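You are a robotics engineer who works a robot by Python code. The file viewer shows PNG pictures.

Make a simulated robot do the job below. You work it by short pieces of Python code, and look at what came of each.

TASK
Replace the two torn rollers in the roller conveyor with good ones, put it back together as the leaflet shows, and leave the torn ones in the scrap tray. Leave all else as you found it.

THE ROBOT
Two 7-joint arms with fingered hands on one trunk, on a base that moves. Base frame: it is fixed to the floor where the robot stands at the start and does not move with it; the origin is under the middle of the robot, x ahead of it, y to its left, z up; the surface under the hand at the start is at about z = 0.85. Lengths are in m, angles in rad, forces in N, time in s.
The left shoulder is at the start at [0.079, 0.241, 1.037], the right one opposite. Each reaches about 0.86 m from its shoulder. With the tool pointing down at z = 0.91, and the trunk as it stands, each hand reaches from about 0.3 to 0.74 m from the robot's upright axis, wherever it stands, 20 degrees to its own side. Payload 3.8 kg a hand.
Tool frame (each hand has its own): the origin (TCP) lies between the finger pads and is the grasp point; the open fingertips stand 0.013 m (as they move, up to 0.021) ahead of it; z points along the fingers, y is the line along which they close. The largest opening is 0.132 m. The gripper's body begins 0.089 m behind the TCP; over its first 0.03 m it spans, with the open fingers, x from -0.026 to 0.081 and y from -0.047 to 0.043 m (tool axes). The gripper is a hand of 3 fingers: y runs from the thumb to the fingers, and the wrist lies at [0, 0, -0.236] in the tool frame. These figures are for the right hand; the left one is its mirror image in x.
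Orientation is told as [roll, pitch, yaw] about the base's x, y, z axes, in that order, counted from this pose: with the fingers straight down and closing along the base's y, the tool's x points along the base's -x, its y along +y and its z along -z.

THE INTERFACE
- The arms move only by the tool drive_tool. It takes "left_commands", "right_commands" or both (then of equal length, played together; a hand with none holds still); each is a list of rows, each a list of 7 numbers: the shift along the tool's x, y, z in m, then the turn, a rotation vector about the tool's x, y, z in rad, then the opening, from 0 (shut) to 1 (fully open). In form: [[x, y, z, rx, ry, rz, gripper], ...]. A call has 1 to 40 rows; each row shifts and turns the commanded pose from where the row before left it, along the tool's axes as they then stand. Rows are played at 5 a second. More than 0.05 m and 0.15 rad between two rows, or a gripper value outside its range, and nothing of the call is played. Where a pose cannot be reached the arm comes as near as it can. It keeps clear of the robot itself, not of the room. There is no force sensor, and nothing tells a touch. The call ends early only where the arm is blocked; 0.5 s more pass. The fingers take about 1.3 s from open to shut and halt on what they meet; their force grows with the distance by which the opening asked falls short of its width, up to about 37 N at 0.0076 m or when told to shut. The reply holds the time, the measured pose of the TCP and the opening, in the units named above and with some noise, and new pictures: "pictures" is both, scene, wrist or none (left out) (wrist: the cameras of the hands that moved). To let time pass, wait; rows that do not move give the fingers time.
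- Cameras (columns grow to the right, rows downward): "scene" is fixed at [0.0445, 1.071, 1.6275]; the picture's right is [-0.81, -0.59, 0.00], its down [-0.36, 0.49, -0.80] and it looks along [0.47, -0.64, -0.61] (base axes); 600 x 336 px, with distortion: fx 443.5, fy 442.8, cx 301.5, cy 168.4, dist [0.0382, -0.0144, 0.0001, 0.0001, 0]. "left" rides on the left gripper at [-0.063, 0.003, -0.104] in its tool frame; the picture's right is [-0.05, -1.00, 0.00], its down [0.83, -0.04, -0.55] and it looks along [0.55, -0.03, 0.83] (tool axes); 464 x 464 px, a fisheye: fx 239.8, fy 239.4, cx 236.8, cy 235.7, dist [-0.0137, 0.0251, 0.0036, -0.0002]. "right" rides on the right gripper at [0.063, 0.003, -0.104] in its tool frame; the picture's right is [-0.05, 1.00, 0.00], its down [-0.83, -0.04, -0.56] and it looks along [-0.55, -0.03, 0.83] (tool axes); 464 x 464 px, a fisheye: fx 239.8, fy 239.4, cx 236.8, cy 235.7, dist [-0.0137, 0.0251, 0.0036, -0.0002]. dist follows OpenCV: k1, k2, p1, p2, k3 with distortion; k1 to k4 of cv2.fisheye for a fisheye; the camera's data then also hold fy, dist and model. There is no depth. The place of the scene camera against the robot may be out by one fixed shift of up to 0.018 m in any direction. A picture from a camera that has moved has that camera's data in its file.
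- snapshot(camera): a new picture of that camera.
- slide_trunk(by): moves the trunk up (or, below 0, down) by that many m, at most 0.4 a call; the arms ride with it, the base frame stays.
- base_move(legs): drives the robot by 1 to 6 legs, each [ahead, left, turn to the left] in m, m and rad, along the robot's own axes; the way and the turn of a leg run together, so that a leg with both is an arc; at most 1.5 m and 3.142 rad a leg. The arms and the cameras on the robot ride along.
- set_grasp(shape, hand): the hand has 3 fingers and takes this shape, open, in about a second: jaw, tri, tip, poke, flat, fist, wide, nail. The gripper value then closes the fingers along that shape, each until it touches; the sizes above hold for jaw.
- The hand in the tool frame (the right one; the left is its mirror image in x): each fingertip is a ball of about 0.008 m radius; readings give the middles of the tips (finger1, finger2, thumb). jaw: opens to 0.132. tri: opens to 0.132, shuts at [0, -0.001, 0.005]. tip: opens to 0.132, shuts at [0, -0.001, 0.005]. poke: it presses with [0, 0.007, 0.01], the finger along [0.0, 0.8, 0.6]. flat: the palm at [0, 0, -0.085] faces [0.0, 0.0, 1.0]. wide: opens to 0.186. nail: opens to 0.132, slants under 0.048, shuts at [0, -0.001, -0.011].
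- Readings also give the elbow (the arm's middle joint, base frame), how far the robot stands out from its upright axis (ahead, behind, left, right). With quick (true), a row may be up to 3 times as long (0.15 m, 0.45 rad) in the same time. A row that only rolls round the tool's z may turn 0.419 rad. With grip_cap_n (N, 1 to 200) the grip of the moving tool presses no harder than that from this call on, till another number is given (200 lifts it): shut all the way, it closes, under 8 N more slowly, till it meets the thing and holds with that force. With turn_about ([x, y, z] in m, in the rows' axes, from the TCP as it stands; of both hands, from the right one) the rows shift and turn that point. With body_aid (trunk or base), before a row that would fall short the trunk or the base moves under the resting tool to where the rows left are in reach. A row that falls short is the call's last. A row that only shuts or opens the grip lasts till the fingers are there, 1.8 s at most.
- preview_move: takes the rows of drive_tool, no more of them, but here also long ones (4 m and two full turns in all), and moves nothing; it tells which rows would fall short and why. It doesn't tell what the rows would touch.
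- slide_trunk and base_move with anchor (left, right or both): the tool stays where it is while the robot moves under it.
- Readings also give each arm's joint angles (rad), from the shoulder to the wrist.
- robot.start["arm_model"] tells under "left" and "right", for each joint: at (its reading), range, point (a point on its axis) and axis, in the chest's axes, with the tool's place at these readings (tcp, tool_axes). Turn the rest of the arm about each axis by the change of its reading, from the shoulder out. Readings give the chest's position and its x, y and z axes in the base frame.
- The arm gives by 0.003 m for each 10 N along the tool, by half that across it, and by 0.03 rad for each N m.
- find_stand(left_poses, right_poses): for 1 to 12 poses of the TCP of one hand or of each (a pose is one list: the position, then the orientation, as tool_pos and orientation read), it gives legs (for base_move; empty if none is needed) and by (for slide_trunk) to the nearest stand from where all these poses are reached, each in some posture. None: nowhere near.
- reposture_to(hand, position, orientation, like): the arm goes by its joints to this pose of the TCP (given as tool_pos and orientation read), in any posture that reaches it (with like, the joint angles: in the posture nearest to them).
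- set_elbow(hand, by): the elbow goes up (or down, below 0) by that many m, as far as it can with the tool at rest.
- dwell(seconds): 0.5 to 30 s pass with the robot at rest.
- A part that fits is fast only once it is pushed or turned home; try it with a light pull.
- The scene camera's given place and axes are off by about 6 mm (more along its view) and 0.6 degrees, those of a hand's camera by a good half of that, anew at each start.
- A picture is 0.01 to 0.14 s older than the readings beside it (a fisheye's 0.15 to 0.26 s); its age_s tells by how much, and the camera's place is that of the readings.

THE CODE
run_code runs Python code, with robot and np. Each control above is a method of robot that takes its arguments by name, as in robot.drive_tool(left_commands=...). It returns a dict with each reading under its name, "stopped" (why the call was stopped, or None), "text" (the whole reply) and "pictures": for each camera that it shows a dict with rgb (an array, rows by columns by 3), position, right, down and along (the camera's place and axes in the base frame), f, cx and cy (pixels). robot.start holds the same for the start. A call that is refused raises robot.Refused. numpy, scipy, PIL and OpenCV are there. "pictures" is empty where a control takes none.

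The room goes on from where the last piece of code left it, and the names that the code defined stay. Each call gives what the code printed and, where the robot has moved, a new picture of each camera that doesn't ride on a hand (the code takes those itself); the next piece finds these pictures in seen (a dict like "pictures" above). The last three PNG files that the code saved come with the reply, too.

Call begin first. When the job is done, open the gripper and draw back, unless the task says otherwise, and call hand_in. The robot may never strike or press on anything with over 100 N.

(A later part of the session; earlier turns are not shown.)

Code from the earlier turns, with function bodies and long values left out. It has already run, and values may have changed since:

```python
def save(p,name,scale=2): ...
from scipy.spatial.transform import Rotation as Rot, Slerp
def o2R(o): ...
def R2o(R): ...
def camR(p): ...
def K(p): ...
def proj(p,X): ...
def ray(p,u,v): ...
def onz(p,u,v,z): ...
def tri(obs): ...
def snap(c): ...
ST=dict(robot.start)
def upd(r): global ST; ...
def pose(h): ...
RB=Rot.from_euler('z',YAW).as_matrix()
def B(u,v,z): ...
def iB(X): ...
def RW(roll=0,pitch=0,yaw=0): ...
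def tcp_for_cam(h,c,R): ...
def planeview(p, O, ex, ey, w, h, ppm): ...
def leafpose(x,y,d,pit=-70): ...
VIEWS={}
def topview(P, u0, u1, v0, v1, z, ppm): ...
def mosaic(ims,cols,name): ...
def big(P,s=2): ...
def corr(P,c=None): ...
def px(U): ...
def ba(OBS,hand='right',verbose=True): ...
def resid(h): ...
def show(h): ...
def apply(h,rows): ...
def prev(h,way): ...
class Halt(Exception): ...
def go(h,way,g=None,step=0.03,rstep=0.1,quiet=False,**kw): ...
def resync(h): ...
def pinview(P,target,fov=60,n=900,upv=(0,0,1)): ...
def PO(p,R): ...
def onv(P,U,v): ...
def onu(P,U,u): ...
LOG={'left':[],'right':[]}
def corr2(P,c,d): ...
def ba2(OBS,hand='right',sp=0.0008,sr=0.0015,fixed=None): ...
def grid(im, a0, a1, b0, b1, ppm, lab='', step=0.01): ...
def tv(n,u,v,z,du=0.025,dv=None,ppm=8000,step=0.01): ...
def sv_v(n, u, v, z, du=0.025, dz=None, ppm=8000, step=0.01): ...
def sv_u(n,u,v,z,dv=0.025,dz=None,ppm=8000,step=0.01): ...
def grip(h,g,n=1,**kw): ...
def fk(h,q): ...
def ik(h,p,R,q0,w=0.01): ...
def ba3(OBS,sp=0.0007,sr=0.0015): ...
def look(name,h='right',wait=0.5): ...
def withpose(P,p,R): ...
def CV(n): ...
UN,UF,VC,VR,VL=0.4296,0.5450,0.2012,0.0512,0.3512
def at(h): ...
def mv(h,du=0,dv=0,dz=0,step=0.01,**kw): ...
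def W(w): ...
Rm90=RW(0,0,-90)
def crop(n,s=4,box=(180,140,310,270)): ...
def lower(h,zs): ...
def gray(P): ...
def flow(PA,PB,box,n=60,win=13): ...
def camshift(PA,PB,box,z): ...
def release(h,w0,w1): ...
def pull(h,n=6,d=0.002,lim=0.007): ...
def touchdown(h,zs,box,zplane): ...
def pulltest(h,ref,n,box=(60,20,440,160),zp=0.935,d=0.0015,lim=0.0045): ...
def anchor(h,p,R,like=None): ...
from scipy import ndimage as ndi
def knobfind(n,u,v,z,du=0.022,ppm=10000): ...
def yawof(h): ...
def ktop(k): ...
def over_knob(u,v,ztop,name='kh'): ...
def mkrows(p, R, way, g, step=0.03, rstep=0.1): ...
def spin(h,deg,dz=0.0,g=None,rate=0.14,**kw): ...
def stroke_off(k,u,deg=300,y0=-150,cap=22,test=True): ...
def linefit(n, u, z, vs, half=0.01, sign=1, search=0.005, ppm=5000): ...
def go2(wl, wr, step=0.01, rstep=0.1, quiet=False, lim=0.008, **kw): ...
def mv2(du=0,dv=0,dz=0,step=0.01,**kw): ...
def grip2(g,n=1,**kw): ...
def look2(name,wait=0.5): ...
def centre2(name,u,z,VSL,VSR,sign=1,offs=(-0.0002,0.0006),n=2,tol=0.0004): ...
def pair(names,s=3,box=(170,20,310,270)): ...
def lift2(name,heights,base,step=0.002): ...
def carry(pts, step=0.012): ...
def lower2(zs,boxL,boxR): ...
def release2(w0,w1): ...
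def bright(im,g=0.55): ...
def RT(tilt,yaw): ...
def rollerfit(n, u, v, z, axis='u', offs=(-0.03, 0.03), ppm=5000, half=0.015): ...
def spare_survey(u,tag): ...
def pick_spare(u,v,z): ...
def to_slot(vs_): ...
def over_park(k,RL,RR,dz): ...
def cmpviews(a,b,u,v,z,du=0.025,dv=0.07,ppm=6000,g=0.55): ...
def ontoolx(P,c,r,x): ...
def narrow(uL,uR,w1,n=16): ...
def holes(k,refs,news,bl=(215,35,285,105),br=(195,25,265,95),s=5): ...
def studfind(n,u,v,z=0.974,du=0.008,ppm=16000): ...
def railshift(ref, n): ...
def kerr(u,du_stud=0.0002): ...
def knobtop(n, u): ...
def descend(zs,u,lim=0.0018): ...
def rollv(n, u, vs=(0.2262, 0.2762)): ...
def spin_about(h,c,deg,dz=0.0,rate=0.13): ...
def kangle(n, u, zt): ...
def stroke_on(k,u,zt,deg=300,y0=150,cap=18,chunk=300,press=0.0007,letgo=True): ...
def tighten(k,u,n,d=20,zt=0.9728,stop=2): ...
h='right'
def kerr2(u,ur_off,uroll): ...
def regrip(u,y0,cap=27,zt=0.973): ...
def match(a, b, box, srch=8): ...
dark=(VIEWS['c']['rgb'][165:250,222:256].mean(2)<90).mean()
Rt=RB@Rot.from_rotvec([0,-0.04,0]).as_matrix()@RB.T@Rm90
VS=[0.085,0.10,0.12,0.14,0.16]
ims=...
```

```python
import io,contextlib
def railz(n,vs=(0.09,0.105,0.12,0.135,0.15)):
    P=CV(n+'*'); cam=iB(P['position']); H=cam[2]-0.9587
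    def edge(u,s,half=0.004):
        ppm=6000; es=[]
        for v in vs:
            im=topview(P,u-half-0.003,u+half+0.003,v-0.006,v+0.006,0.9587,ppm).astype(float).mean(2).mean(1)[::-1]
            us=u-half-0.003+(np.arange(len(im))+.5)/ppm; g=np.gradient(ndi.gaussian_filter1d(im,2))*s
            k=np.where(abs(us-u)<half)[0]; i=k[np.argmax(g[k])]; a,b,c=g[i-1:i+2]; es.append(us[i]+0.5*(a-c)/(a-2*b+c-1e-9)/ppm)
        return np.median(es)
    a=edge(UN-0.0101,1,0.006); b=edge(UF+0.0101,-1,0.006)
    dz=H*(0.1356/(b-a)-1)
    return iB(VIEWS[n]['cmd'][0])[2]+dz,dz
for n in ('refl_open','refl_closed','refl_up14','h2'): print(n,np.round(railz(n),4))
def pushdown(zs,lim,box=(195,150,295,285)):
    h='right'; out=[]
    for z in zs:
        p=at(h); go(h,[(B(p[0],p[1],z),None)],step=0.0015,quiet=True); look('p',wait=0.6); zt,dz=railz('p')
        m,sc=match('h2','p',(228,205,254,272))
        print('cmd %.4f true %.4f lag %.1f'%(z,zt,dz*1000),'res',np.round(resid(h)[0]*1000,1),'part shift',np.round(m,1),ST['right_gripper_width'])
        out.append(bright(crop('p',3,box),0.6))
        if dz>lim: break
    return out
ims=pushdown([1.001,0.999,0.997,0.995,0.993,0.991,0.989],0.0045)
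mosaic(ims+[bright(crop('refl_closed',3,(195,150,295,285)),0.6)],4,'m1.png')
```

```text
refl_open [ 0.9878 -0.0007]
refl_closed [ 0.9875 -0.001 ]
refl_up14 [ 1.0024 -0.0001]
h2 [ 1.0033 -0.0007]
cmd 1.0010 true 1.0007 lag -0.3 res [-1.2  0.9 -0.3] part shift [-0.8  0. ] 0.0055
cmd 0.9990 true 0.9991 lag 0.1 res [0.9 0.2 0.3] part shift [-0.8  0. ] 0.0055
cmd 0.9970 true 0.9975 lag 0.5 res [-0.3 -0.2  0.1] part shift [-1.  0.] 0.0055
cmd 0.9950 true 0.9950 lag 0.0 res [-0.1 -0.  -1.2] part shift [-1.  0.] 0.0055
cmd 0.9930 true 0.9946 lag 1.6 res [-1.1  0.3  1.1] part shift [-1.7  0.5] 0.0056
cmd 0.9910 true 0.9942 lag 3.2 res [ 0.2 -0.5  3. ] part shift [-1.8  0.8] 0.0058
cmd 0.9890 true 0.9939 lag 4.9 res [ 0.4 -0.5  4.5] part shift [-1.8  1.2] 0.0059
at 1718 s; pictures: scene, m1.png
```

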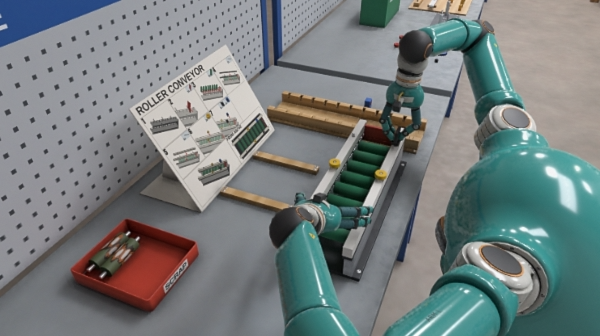

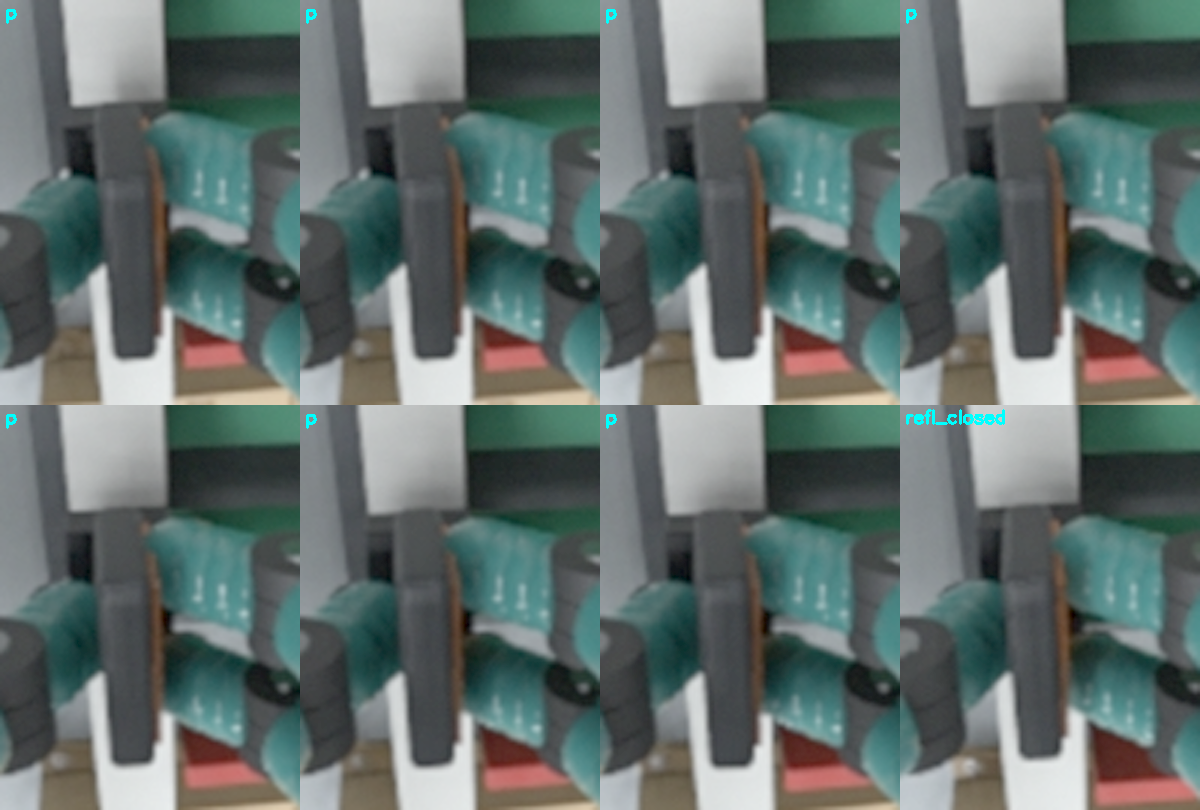

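```python
VIEWS['p1']=VIEWS['p']
def truecam(n):
    # picture n with its camera moved to the true height found from the rails
    P=dict(VIEWS[n]); zt,dz=railz(n); P['cmd']=(P['cmd'][0]+[0,0,dz],P['cmd'][1]); VIEWS[n+'t']=P; return n+'t',zt
def partviews(names,u,zb,ztop):
    a=[];b=[]
    for n in names:
        m,zt=truecam(n); linefit(m+'*',u,0.9587,VS); print(zt,rollv(m+'*',0.487,vs=(0.0762,)))
        a.append(bright(tv(m+'*',u,0.056,zt+zb,0.02,ppm=13000,step=0.005),0.45)); b.append(bright(tv(m+'*',u,0.051,zt+ztop,0.022,ppm=11800,step=0.005),0.45))
    mosaic(a+b,len(names),'m1.png')
partviews(['refl_open','h2','p1'],UN,-0.0288,0.0132)
show(h)
```

```text
refl_opent* u 0.4295 slope -1.7 mrad width [20.3 20.3 20.2 20.2 20.3] res [-0. -0.  0. -0. -0.]
0.9878044645077491 [(np.float64(0.0615), np.float64(0.092), np.float64(0.0768))]
h2t* u 0.4294 slope 4.0 mrad width [20.4 20.3 20.3 20.3 20.3] res [-0.  0.  0. -0.  0.]
1.0032856771780339 [(np.float64(0.0611), np.float64(0.0915), np.float64(0.0763))]
p1t* u 0.4291 slope 2.4 mrad width [20.4 20.4 20.4 20.4 20.3] res [ 0. -0. -0. -0.  0.]
0.9938609745546628 [(np.float64(0.0606), np.float64(0.0911), np.float64(0.0759))]
right uvz [0.4319 0.051  0.9935] res mm [ 0.4 -0.5  4.5] mrad [-1. -7. -1.] w 0.0059 q [ 2.29  1.71 -1.16  2.39  2.14 -1.7   1.25] t 1718.5
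at 1718 s; pictures: m1.png
```

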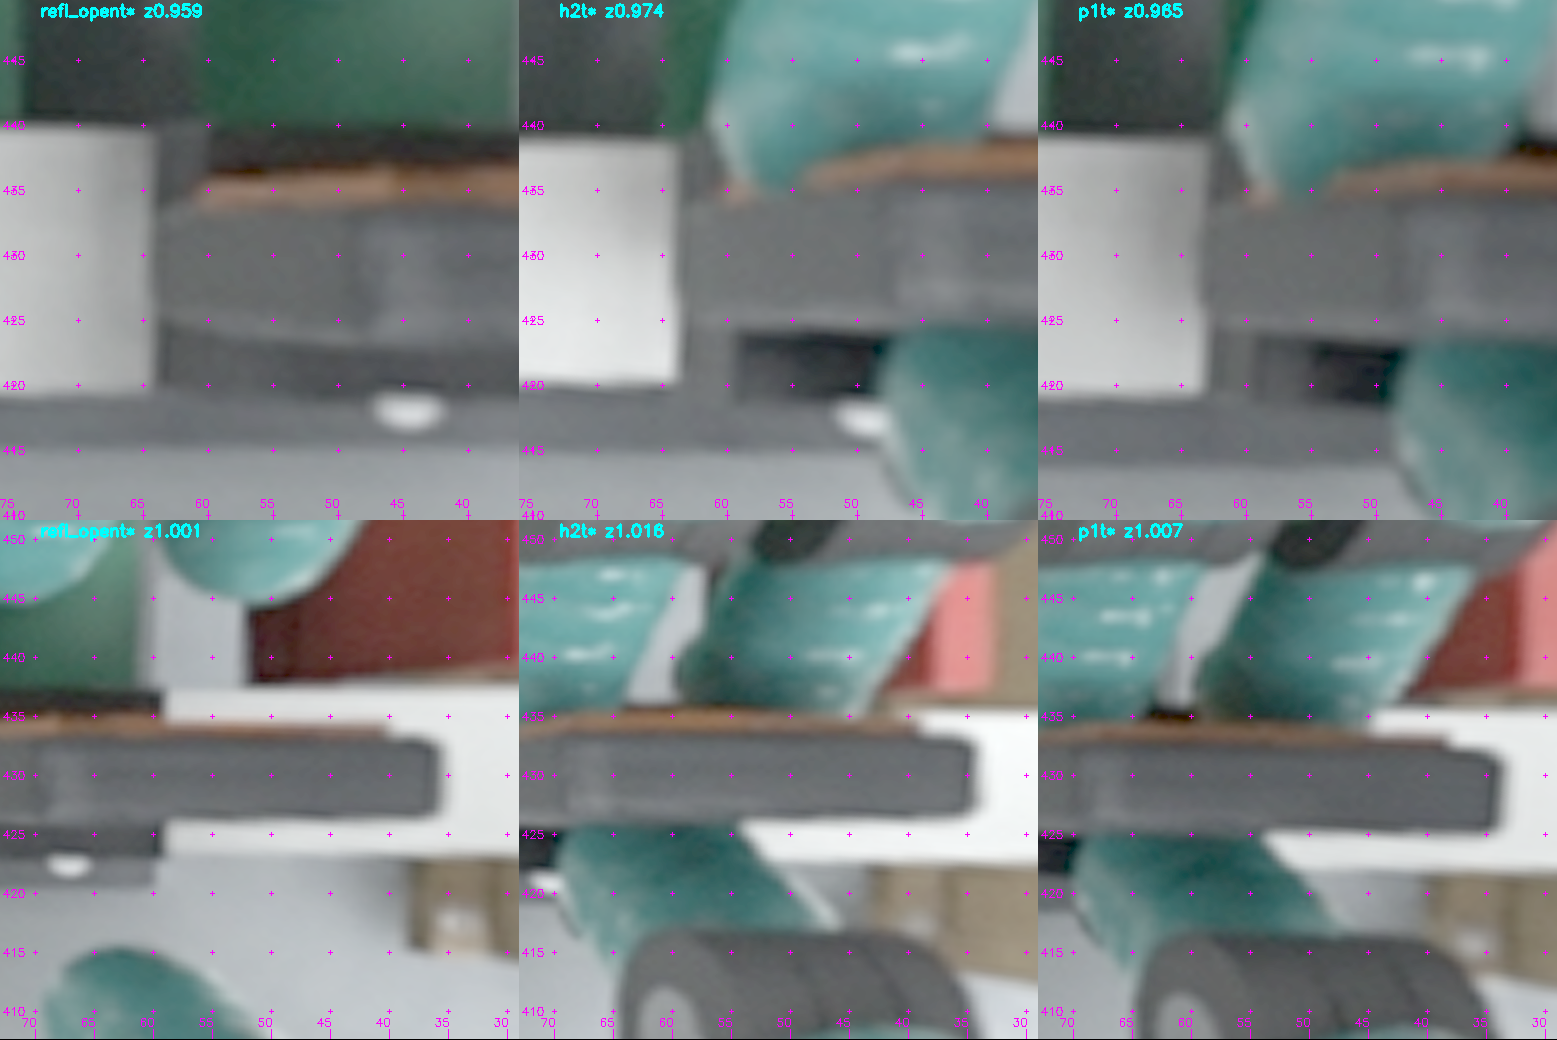

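```python
mv(h,du=0.0003,quiet=True)
ims=pushdown([0.9875,0.986,0.9845,0.983,0.9815],0.0085)
mosaic(ims+[bright(crop('refl_closed',3,(195,150,295,285)),0.6)],6,'m1.png')
```

```text
cmd 0.9875 true 0.9938 lag 6.3 res [ 0.5 -0.   5.6] part shift [-1.8  1.2] 0.0059
cmd 0.9860 true 0.9900 lag 4.0 res [0.  0.  6.6] part shift [-2.8  1.5] 0.0063
cmd 0.9845 true 0.9854 lag 0.9 res [-0.9  1.1  6.5] part shift [-1.5  2.2] 0.0077
clock: 1722.5
left_tool_pos: [0.3888, 0.479, 0.9987]
left_orientation: [-0.003, 1.051, 1.792]
left_gripper_width: 0.1323
left_shape: jaw
left_fingertips: [[-0.012, 0.0738, 0.0046], [0.0124, 0.0739, 0.0053], [0.0003, -0.0752, 0.0034]]
left_joint angles: [2.265, 1.751, -1.665, 2.314, -0.442, 0.642, 0.483]
left_elbow: [0.1135, 0.8675, 1.1548]
right_tool_pos: [0.409, 0.1464, 0.9915]
right_orientation: [0.049, 0.0, -1.35]
right_gripper_width: 0.0078
right_shape: jaw
right_fingertips: [[0.0124, 0.0085, 0.0057], [-0.0117, 0.008, 0.0037], [-0.0003, -0.011, 0.0028]]
right_joint angles: [2.286, 1.709, -1.164, 2.395, 2.131, -1.691, 1.257]
right_elbow: [0.3464, -0.1439, 1.1715]
right joints allow a turn about the tool's z of: [1.745, -4.363]
trunk travel left (down, up): [-0.351, 0.13]
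robot x, y, heading: [0.034, 0.3106, 0.225]
stands out: [0.472, 0.28, 0.598, 0.578]
chest position: [0.074, 0.3205, 1.0527]
chest axes: [[0.8554, 0.1933, -0.4806], [-0.2207, 0.9753, -0.0004], [0.4686, 0.1064, 0.877]]
Traceback (most recent call last):
  File "code174", line 2, in <module>
    ims=pushdown([0.9875,0.986,0.9845,0.983,0.9815],0.0085)
  File "code172", line 18, in pushdown
    p=at(h); go(h,[(B(p[0],p[1],z),None)],step=0.0015,quiet=True); look('p',wait=0.6); zt,dz=railz('p')
             ~~^^^^^^^^^^^^^^^^^^^^^^^^^^^^^^^^^^^^^^^^^^^^^^^^^^
  File "code15", line 29, in go
    print(r['text']); raise Halt('large residual')
                      ^^^^^^^^^^^^^^^^^^^^^^^^^^^^
Halt: large residual
at 1722 s; pictures: scene
```

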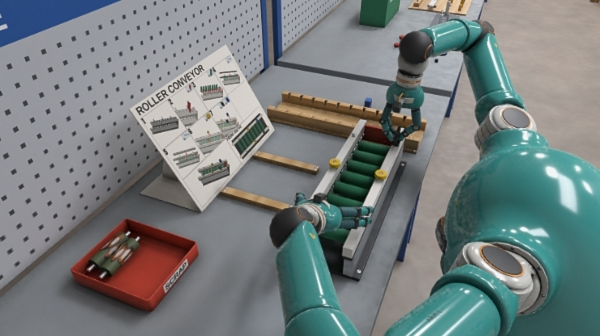

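```python
look('p2',wait=0.5); show(h)
p=at(h); go(h,[(B(p[0],p[1],0.990),None)],step=0.002)
look('p3',wait=0.6); print(railz('p2'),railz('p3'))
mosaic([bright(crop(n,4,(185,140,305,290)),0.6) for n in ('p1','p2','p3','refl_closed')],4,'m1.png')
look('ob','left')
mosaic([bright(sv_v('ob*',UN,VR,0.98,0.04,ppm=7000))],1,'m2.png')
```

```text
right uvz [0.4312 0.0523 0.9915] res mm [-0.3  0.8  8.5] mrad [-1. -9. -2.] w 0.0079 q [ 2.29  1.71 -1.16  2.4   2.13 -1.69  1.26] t 1723.0
right uvz [0.4314 0.0513 0.9902] res mm [-0.2 -0.2  0.2] mrad [ 0. -0.  1.] w 0.0075 q [ 2.28  1.71 -1.16  2.39  2.13 -1.69  1.25] t 1724.0
(np.float64(0.9862447648262351), np.float64(0.0032651325750009015)) (np.float64(0.9905578497191605), np.float64(0.0005718199210435089))
at 1725 s; pictures: scene, m1.png, m2.png
```

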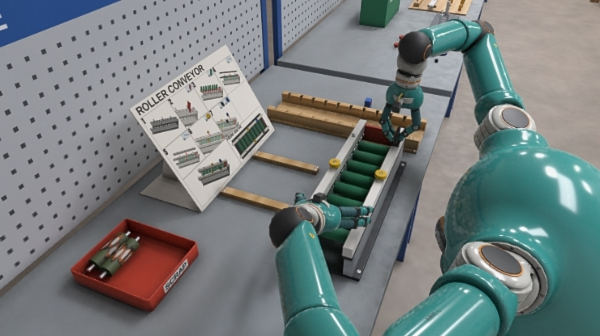

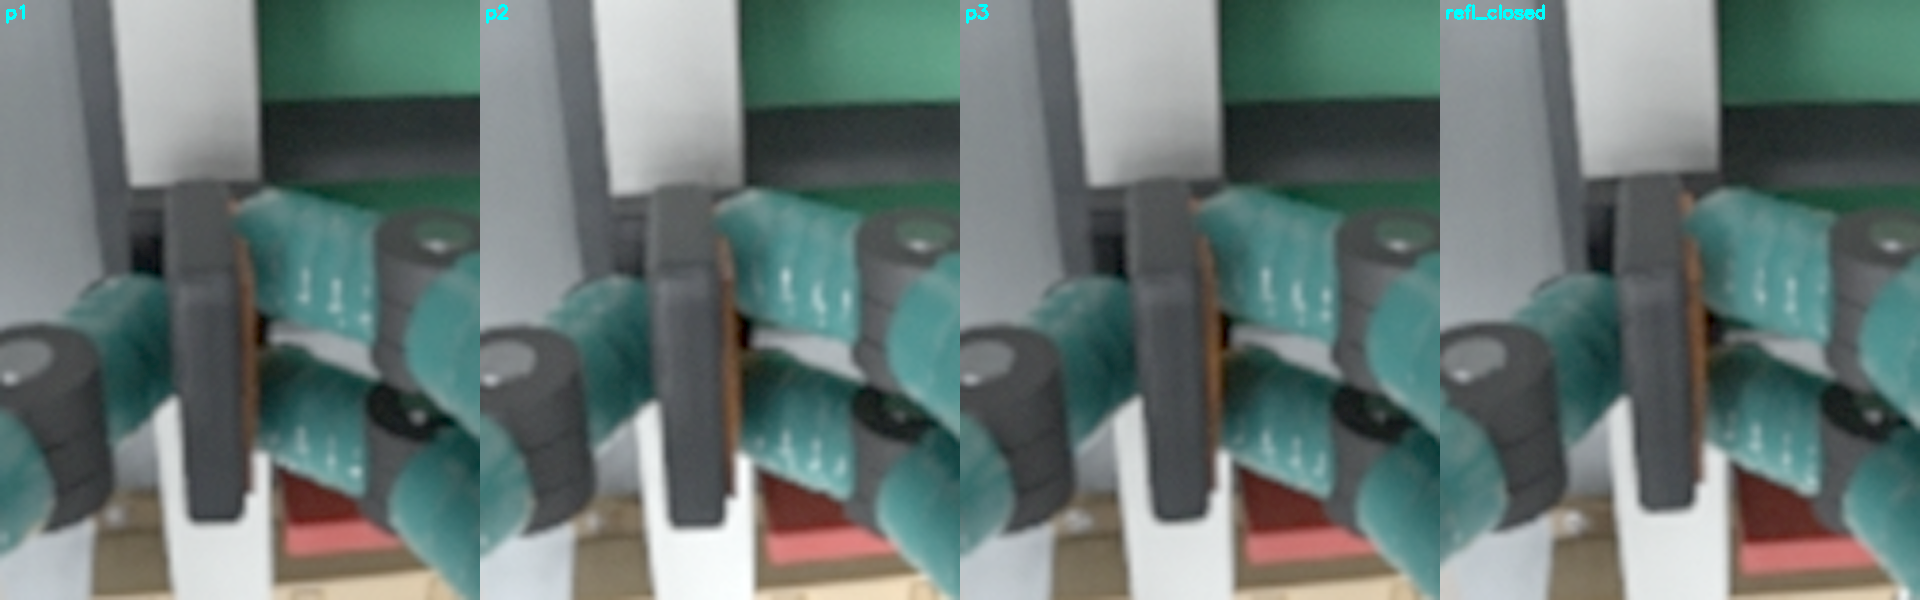

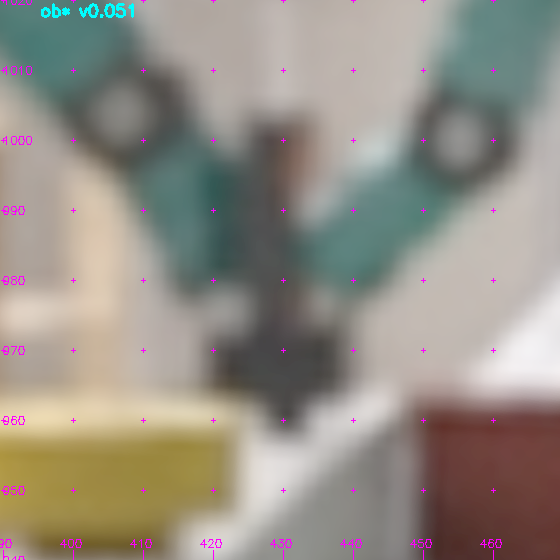

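```python
def zmeas(h='right',n=3):
    zs=[]
    for i in range(n):
        upd(robot.dwell(seconds=0.5)); zs.append(pose(h)[0][2])
    return np.mean(zs)
def press(zs,lim,u,ref=None,box=(228,205,254,272)):
    h='right'; out=[]
    for z in zs:
        p=at(h)
        try: go(h,[(B(p[0],p[1],z),None)],step=0.0015,quiet=True)
        except Halt as e:
            if 'residual' not in str(e): raise
        zt=zmeas(n=2); look('p',wait=0.5); look('ob','left')
        m=match(ref,'p',box)[0] if ref else 0
        print('cmd %.4f at %.4f lag %.1f'%(z,zt,(zt-z)*1000),'res',np.round(resid(h)[0]*1000,1),'part shift',np.round(m,1),ST['right_gripper_width'])
        out.append(bright(sv_v('ob*',u,VR,0.982,0.03,ppm=5300)))
        if zt-z>lim: break
    return out
ims=press([0.988,0.986,0.9845,0.983,0.9815,0.980],0.0068,UN,'h2')
mosaic(ims,6,'m1.png')
```

```text
cmd 0.9880 at 0.9878 lag -0.2 res [-0.2  0.4 -0.2] part shift [-1.   0.8] 0.0068
cmd 0.9860 at 0.9855 lag -0.5 res [-0.7 -0.5 -0.5] part shift [-1.3  0.8] 0.0066
cmd 0.9845 at 0.9850 lag 0.5 res [-0.2 -0.1  0.6] part shift [-1.7  0.5] 0.0057
cmd 0.9830 at 0.9849 lag 1.9 res [-0.2 -0.1  1.9] part shift [-1.5  1.2] 0.0057
cmd 0.9815 at 0.9847 lag 3.2 res [-0.2 -0.   3.2] part shift [-1.5  1.3] 0.0059
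cmd 0.9800 at 0.9845 lag 4.5 res [-0.1 -0.   4.5] part shift [-1.5  1.5] 0.0059
at 1740 s; pictures: scene, m1.png
```

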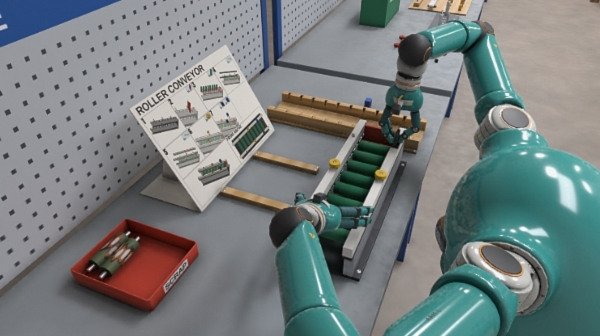

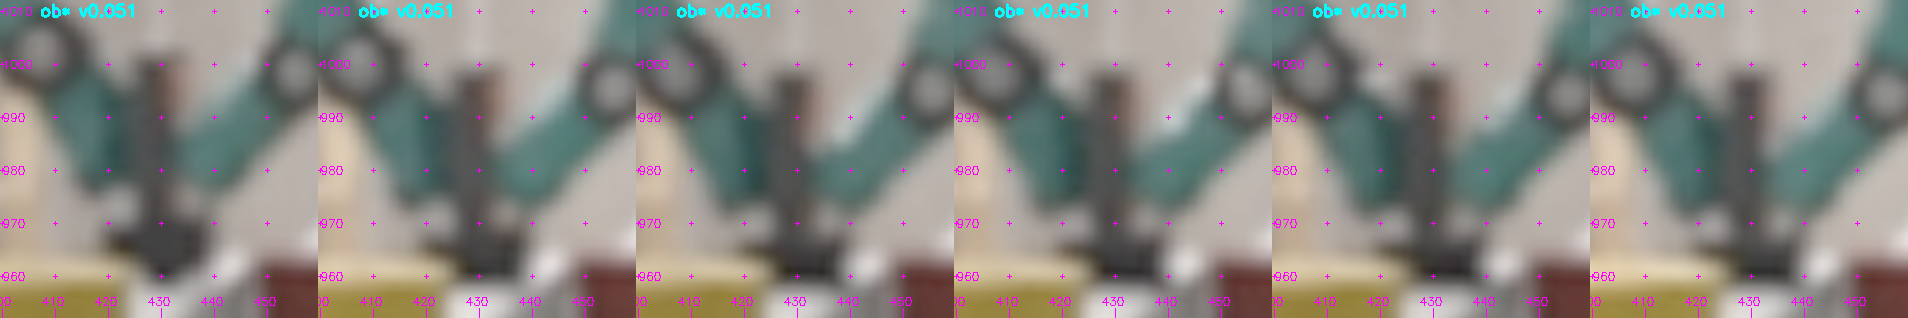

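```python
p=at(h); go(h,[(B(p[0],p[1],0.9845),None)],step=0.002,quiet=True)
release(h,0.007,0.035)
go(h,[(B(0.4306,0.0512,0.9885),Rm90)],step=0.002,rstep=0.02)
look('o',wait=1.0)
print(railz('o'),railz('refl_open'),match('refl_open','o',(228,205,254,272)))
partviews(['refl_open','o'],UN,-0.0288,0.0132)
mosaic([bright(crop(n,6,(195,160,295,285)),0.6) for n in ('refl_open','o')],2,'m2.png')
```

```text
w 0.0358
right uvz [0.4313 0.0519 0.9896] res mm [0.7 0.7 1.1] mrad [ 3. -2. -0.] w 0.0358 q [ 2.27  1.7  -1.17  2.37  2.15 -1.7   1.24] t 1744.1
(np.float64(0.989592497044161), np.float64(0.0011370641876079343)) (np.float64(0.9878044645077491), np.float64(-0.0006955354922515331)) (array([ 0.    , -0.3333]), 0.99)
refl_opent* u 0.4295 slope -1.7 mrad width [20.3 20.3 20.2 20.2 20.3] res [-0. -0.  0. -0. -0.]
0.9878044645077491 [(np.float64(0.0615), np.float64(0.092), np.float64(0.0768))]
ot* u 0.4293 slope 4.3 mrad width [20.4 20.3 20.3 20.4 20.3] res [ 0. -0.  0. -0.  0.]
0.989592497044161 [(np.float64(0.0605), np.float64(0.0909), np.float64(0.0757))]
at 1745 s; pictures: scene, m1.png, m2.png
```

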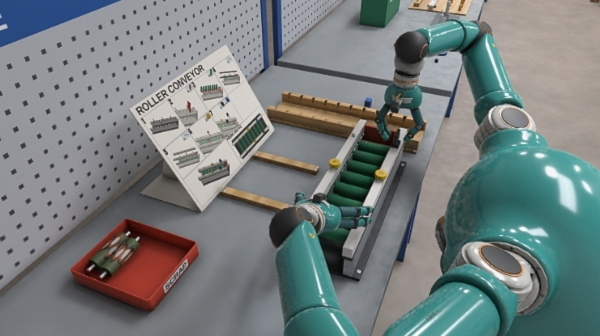

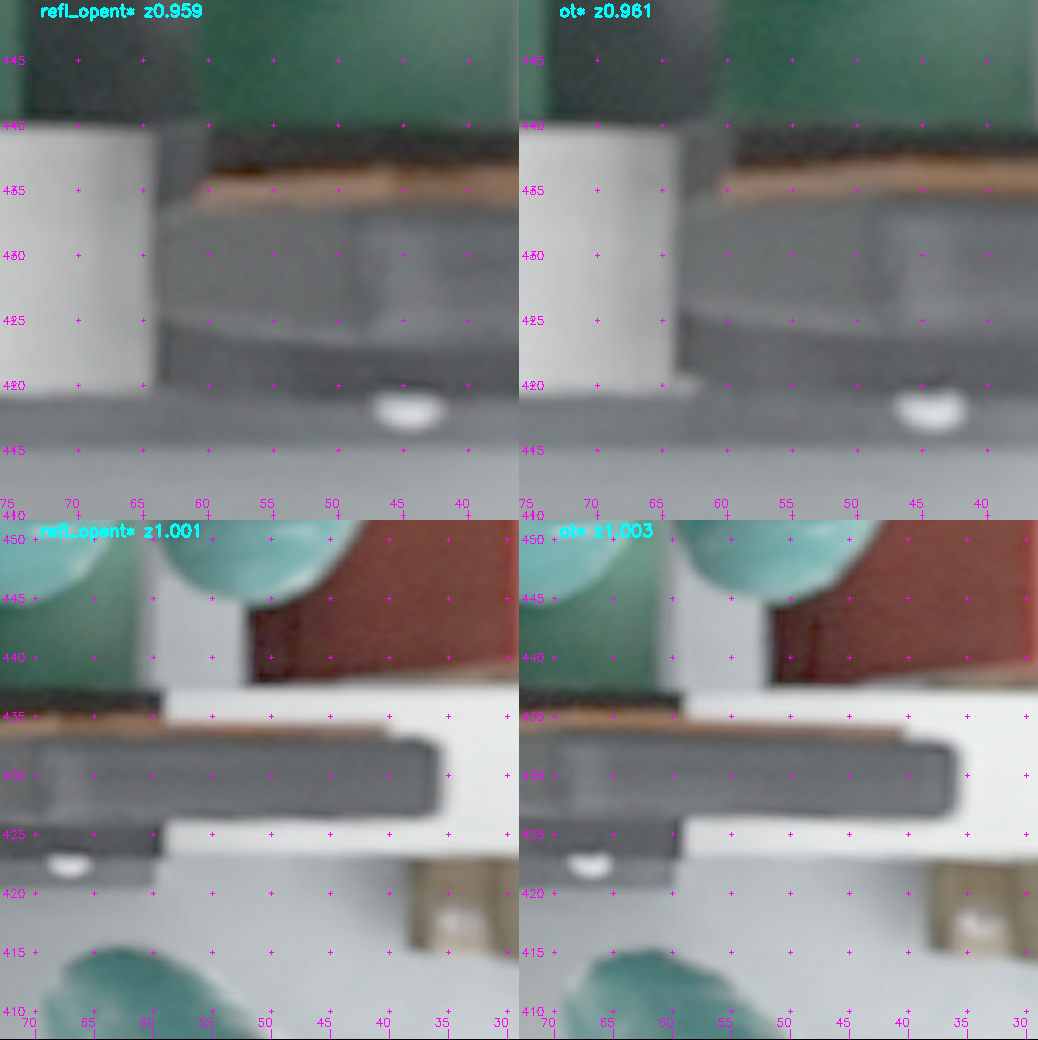

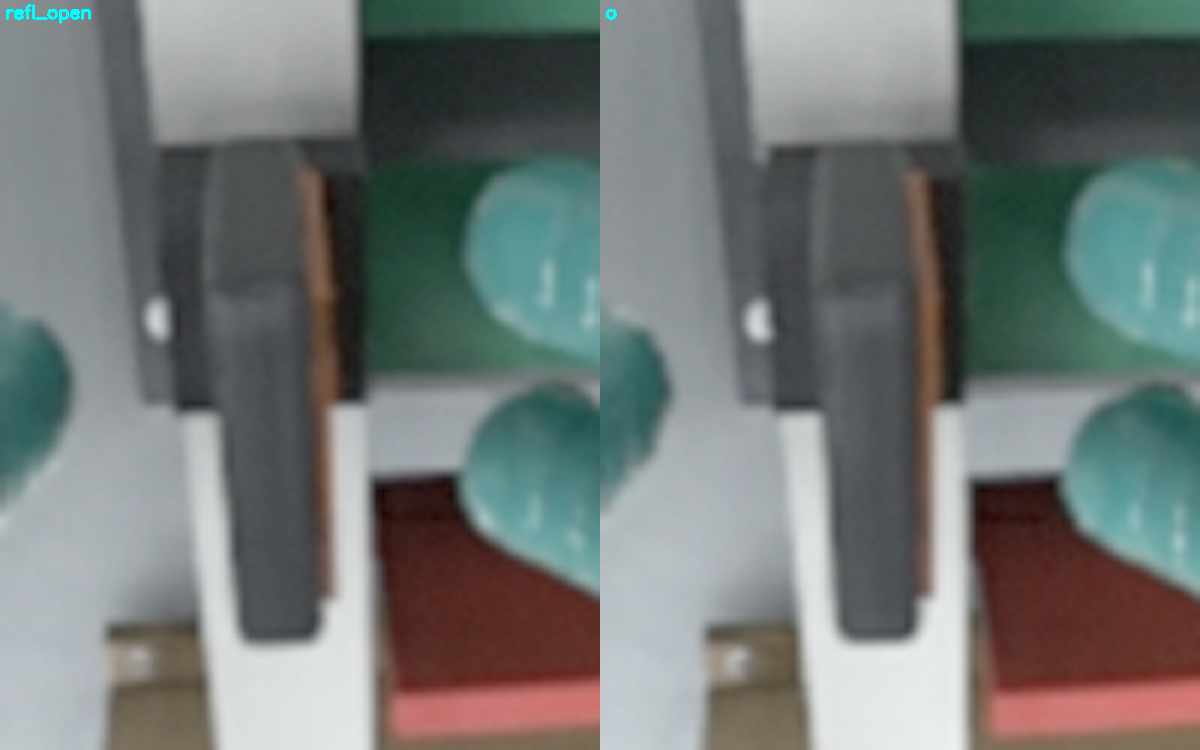

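```python
grip(h,0,grip_cap_n=18); look('q0',wait=0.6); z0=zmeas()
for dz in (0.001,0.001):
    mv(h,dz=dz,step=0.001,quiet=True); look('q1',wait=0.6); look('ob','left')
    print('cmd +%.1f'%((at(h)[2]-0.9885)*1000),'moved %.1f'%((zmeas()-z0)*1000),'part',match('q0','q1',(228,205,254,272))[0],'stop',match('q0','q1',(262,235,290,280),5)[0])
ims=press([0.9885,0.9865,0.985,0.984],0.005,UN,'q0')
mosaic(ims,4,'m1.png')
```

```text
right g 0 w 0.0062 tips [[11.9, 10.8, 5.8], [-12.1, 10.3, 5.3], [0.0, -10.5, 3.2]]
cmd +1.0 moved 0.3 part [-0.1667 -0.5   ] stop [-0.1667 -0.1667]
cmd +2.0 moved 2.1 part [0.1667 0.    ] stop [-0.3333 -0.6667]
cmd 0.9885 at 0.9888 lag 0.3 res [-0.5  0.6  0.3] part shift [-0.2  0. ] 0.0071
cmd 0.9865 at 0.9880 lag 1.5 res [0.  0.2 1.5] part shift [0.5 0.3] 0.0071
cmd 0.9850 at 0.9877 lag 2.7 res [0.1 0.2 2.7] part shift [0.5 0.7] 0.0072
cmd 0.9840 at 0.9875 lag 3.5 res [0.4 0.  3.5] part shift [0.  0.7] 0.007
at 1767 s; pictures: scene, m1.png
```

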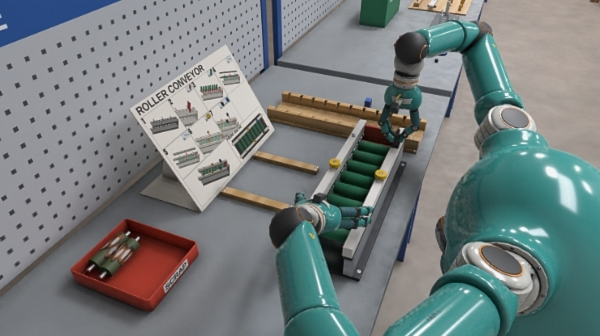

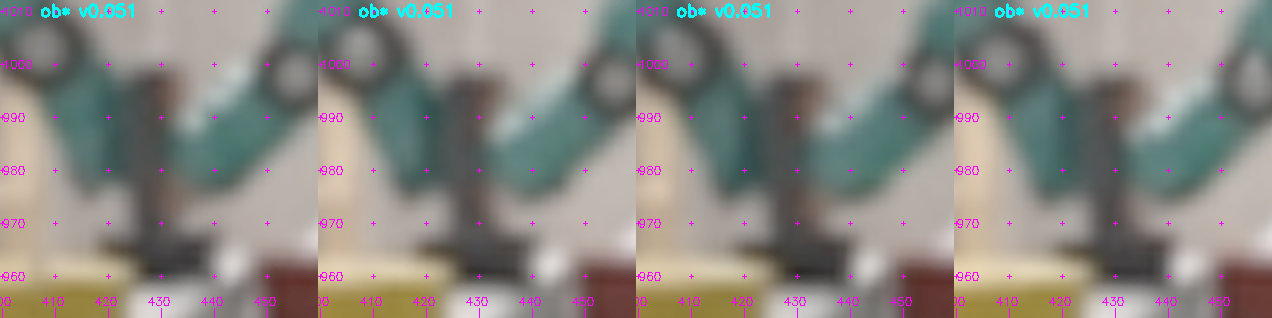

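```python
L=np.array(LOG['right'])
for i,r in enumerate(L):
    if abs(r[1]-0.0512)<0.002 and (abs(r[0]-0.431)<0.002 or abs(r[0]-0.5466)<0.002) and r[2]<1.01: print(i,np.round(r[:3],4),np.round(r[3:6]*1000,1))
```

```text
2 [0.5466 0.0512 0.9845] [-1.7  1.5  0.8]
3 [0.5466 0.0512 0.9885] [-0.6  0.  -2.6]
4 [0.5466 0.0512 0.9905] [ 0.3  0.5 -3.1]
5 [0.5466 0.0512 0.9925] [-1.   0.6 -1.7]
6 [0.5466 0.0512 0.9945] [-1.7 -0.  -0.4]
7 [0.5466 0.0512 0.9965] [-0.6 -0.7 -0.5]
20 [0.4306 0.0512 0.9885] [ 0.1 -1.4 -0.1]
21 [0.4306 0.0512 0.9905] [ 0.8 -0.9 -0.1]
22 [0.4306 0.0512 0.9925] [ 1.   0.5 -1.1]
23 [0.4306 0.0512 0.9945] [-0.1  0.5 -0.7]
24 [0.4306 0.0512 0.9965] [-0.4  0.7 -0.9]
25 [0.4306 0.0512 0.9985] [-0.5  0.6  0.4]
26 [0.4306 0.0512 1.0005] [-0.2  0.4  0.7]
27 [0.4306 0.0512 1.0025] [-0.2  0.7 -0.3]
384 [0.4315 0.0515 1.004 ] [-0.4 -0.2 -2.2]
385 [0.4315 0.0515 1.001 ] [-1.3  1.  -0.4]
386 [0.4315 0.0515 0.999 ] [0.9 0.2 0.3]
387 [0.4315 0.0515 0.997 ] [-0.3 -0.2  0.2]
388 [0.4315 0.0515 0.995 ] [-0.1 -0.1 -1.2]
389 [0.4315 0.0515 0.993 ] [-1.1  0.3  1.1]
390 [0.4314 0.0515 0.991 ] [ 0.2 -0.4  3. ]
391 [0.4314 0.0515 0.989 ] [ 0.4 -0.5  4.5]
392 [0.4317 0.0515 0.989 ] [ 0.1 -0.6  4.7]
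393 [0.4317 0.0515 0.9875] [ 0.5 -0.   5.5]
394 [0.4316 0.0515 0.986 ] [ 0.  -0.1  6.6]
395 [0.4316 0.0515 0.9845] [-0.8  1.   6.7]
396 [0.4316 0.0515 0.983 ] [-0.3  0.8  8.5]
397 [0.4316 0.0515 0.99  ] [-0.2 -0.2  0.2]
398 [0.4316 0.0515 0.988 ] [-0.3  0.5 -0.2]
399 [0.4315 0.0515 0.986 ] [-0.7 -0.5 -0.4]
400 [0.4315 0.0515 0.9845] [-0.1 -0.1  0.4]
401 [0.4315 0.0515 0.983 ] [-0.2 -0.   1.9]
402 [0.4314 0.0515 0.9815] [-0.2 -0.   3.2]
403 [0.4314 0.0515 0.98  ] [-0.1 -0.   4.5]
404 [0.4314 0.0515 0.9845] [ 0.1 -0.4  0.9]
405 [0.4306 0.0512 0.9885] [0.7 0.7 1.1]
406 [0.4306 0.0512 0.9895] [-0.3  0.7 -0.3]
407 [0.4306 0.0512 0.9905] [0.  0.  0.6]
408 [0.4306 0.0512 0.9885] [-0.4  0.7  0.3]
409 [0.4306 0.0512 0.9865] [-0.   0.4  1.4]
410 [0.4306 0.0512 0.985 ] [0.2 0.3 2.7]
411 [0.4306 0.0512 0.984 ] [0.3 0.1 3.5]
at 1767 s; pictures: none, as the robot has not moved
```

```python
p=at(h); go(h,[(B(p[0],p[1],0.987),None)],step=0.002,quiet=True)
release(h,0.007,0.035)
go(h,[(B(0.4306,0.0512,0.9885),Rm90)],step=0.002,quiet=True)
look('o',wait=0.8); print(match('refl_open','o',(228,205,254,272)),match('refl_open','o',(262,235,290,280),5))
mv(h,dz=0.06,step=0.008,quiet=True)
go(h,[(B(0.50,-0.1,1.05),Rm90),(B(0.58,-0.25,1.02),Rm90),(B(0.60,-0.30,0.98),Rm90),(B(0.60,-0.30,0.945),Rm90)],g=W(0.045),step=0.02,quiet=True)
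anchor(h,B(0.60,-0.30,0.9266),Rm90)
look('c',wait=1.0)
print(match('sen_left','c',(218,150,262,222)))
mosaic([bright(crop(n,4,(195,160,295,285)),0.6) for n in ('refl_open','o')]+[crop(n,4,(180,120,300,245)) for n in ('sen_left','c')],4,'m1.png')
```

```text
w 0.0322
(array([1.6667, 0.3333]), 0.987) (array([1.1667, 0.5   ]), 0.986)
right uvz [ 0.5994 -0.3005  0.9261] res mm [-0.6 -0.5 -0.5] mrad [ 2. -3. -0.] w 0.0438 q [ 1.89  1.73 -1.33  1.14  1.78 -1.66 -0.14] t 1779.5
(array([ 0.8333, -0.3333]), 0.998)
at 1781 s; pictures: scene, m1.png
```

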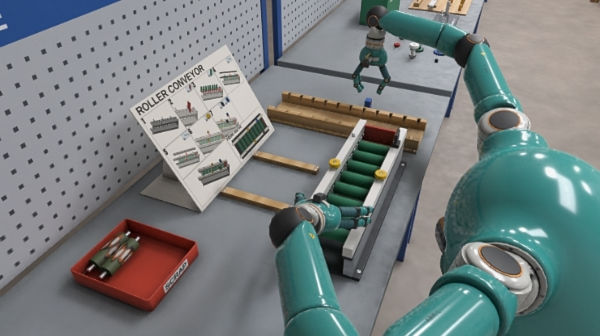

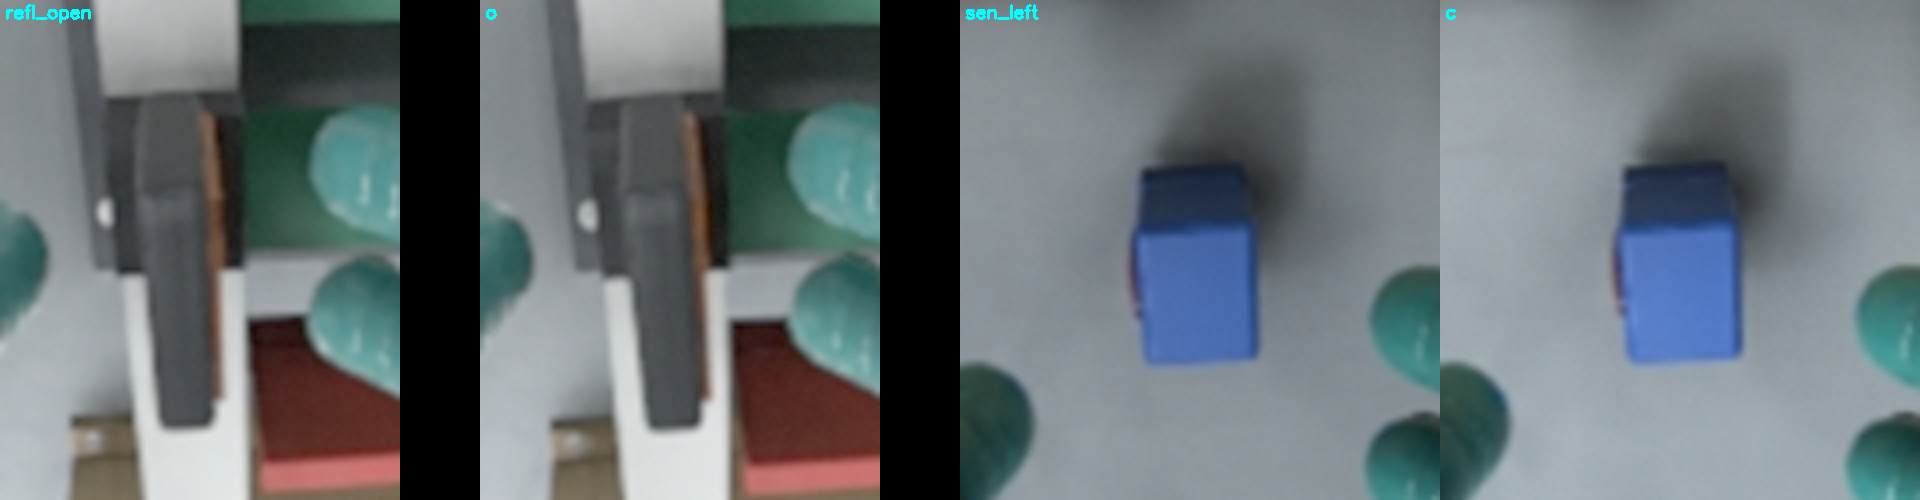

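```python
go(h,[(B(0.6005,-0.30,0.902),None)],step=0.005,quiet=True)
look('c',wait=0.8); im=VIEWS['c']['rgb'][185:235,228:255].astype(float); bl=((im[...,2]-im[...,0])>25).mean(); print('blue share',bl); assert bl>0.6
go(h,[(B(0.6005,-0.30,0.8766),None)],step=0.004)
look('c',wait=0.8); m=match('sen_rel','c',(216,182,268,262)); print('rel',m,'s1',match('s1','c',(225,205,258,258))); assert abs(m[0]).max()<3
grip(h,0,grip_cap_n=16); look('g')
mv(h,dz=0.05,step=0.008,quiet=True); look('g2')
mosaic([bright(crop(n,4,(190,160,300,285)),0.7) for n in ('s1','c','g','g2')],4,'m1.png')
```

```text
blue share 0.9207407407407407
right uvz [ 0.5999 -0.2992  0.8761] res mm [-0.6  0.8 -0.5] mrad [ 1. -3. -0.] w 0.0438 q [ 1.78  1.73 -1.36  1.18  1.82 -1.53 -0.13] t 1784.3
rel (array([-0.5   , -1.3333]), 0.997) s1 (array([-1.1667,  0.8333]), 0.691)
right g 0 w 0.0144 tips [[12.1, 16.1, 5.7], [-12.2, 17.1, 6.2], [0.1, -15.5, 4.1]]
at 1789 s; pictures: scene, m1.png
```

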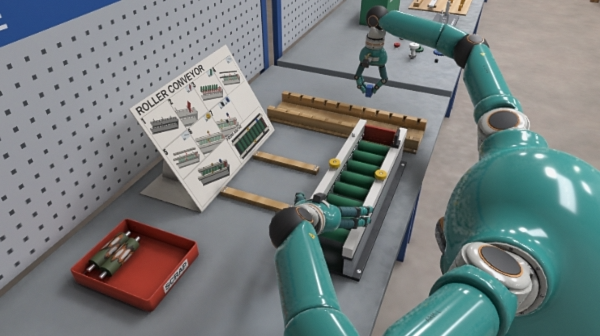

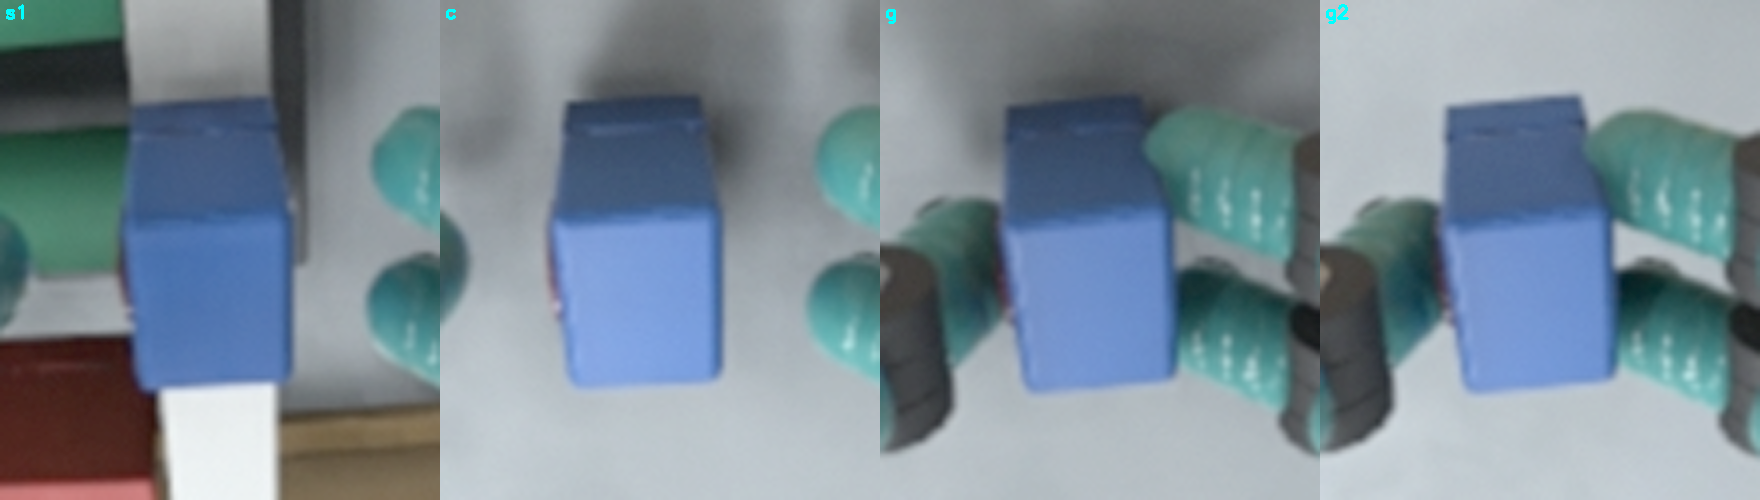

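```python
go(h,[(B(0.60,-0.30,0.98),None),(B(0.57,-0.2,1.04),None),(B(0.5466,0.0,1.045),None),(B(0.5466,0.0512,1.04),None)],step=0.015,quiet=True)
anchor(h,B(0.5466,0.0512,1.0345),Rm90)
look('h',wait=1.0)
print('pin',match('sen_up50','h',(228,168,250,184),5))
go(h,[(B(0.5466,0.0512,1.001),None)],step=0.005)
look('h2',wait=1.0)
def partviews2(names,u,zb,ztop):
    a=[];b=[]
    for n in names:
        zt=iB(VIEWS[n]['cmd'][0])[2]; linefit(n+'*',u,0.9587,VS); print(zt,rollv(n+'*',0.49,vs=(0.0762,)))
        a.append(bright(tv(n+'*',u,0.056,zt+zb,0.018,ppm=15000,step=0.005),0.55)); b.append(bright(tv(n+'*',u,0.051,zt+ztop,0.018,ppm=15000,step=0.005),0.55))
    mosaic(a+b,len(names),'m1.png')
partviews2(['s1','sen_up12','h2'],UF,-0.0258,0.0085)
mosaic([bright(crop(n,6,(195,150,295,285)),0.6) for n in ('sen_up50','h')],2,'m2.png')
```

```text
right uvz [0.5458 0.0501 1.0336] res mm [-0.8 -1.1 -0.9] mrad [-2.  4.  2.] w 0.014 q [ 2.22  1.45 -1.12  1.89  2.01 -1.89  1.04] t 1796.7
pin (array([ 0.1667, -0.1667]), 0.928)
right uvz [0.5453 0.0502 0.9997] res mm [-1.3 -1.  -1.3] mrad [-0.  3.  1.] w 0.0136 q [ 2.15  1.47 -1.13  1.96  1.97 -1.82  1.05] t 1799.4
s1* u 0.5471 slope -1.6 mrad width [20.  20.2 20.1 20.3 20.1] res [-0. -0.  0.  0. -0.]
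0.9845000000000003 [(np.float64(0.0611), np.float64(0.0916), np.float64(0.0764))]
sen_up12* u 0.5462 slope -2.0 mrad width [20.4 20.4 20.4 20.5 20.3] res [-0.   0.1 -0.   0.  -0. ]
0.9965000000000002 [(np.float64(0.0608), np.float64(0.0914), np.float64(0.0761))]
h2* u 0.5468 slope 2.1 mrad width [20.4 20.4 20.4 20.4 20.3] res [-0.  0. -0.  0. -0.]
1.0010000000000006 [(np.float64(0.0613), np.float64(0.0918), np.float64(0.0765))]
at 1800 s; pictures: scene, m1.png, m2.png
```

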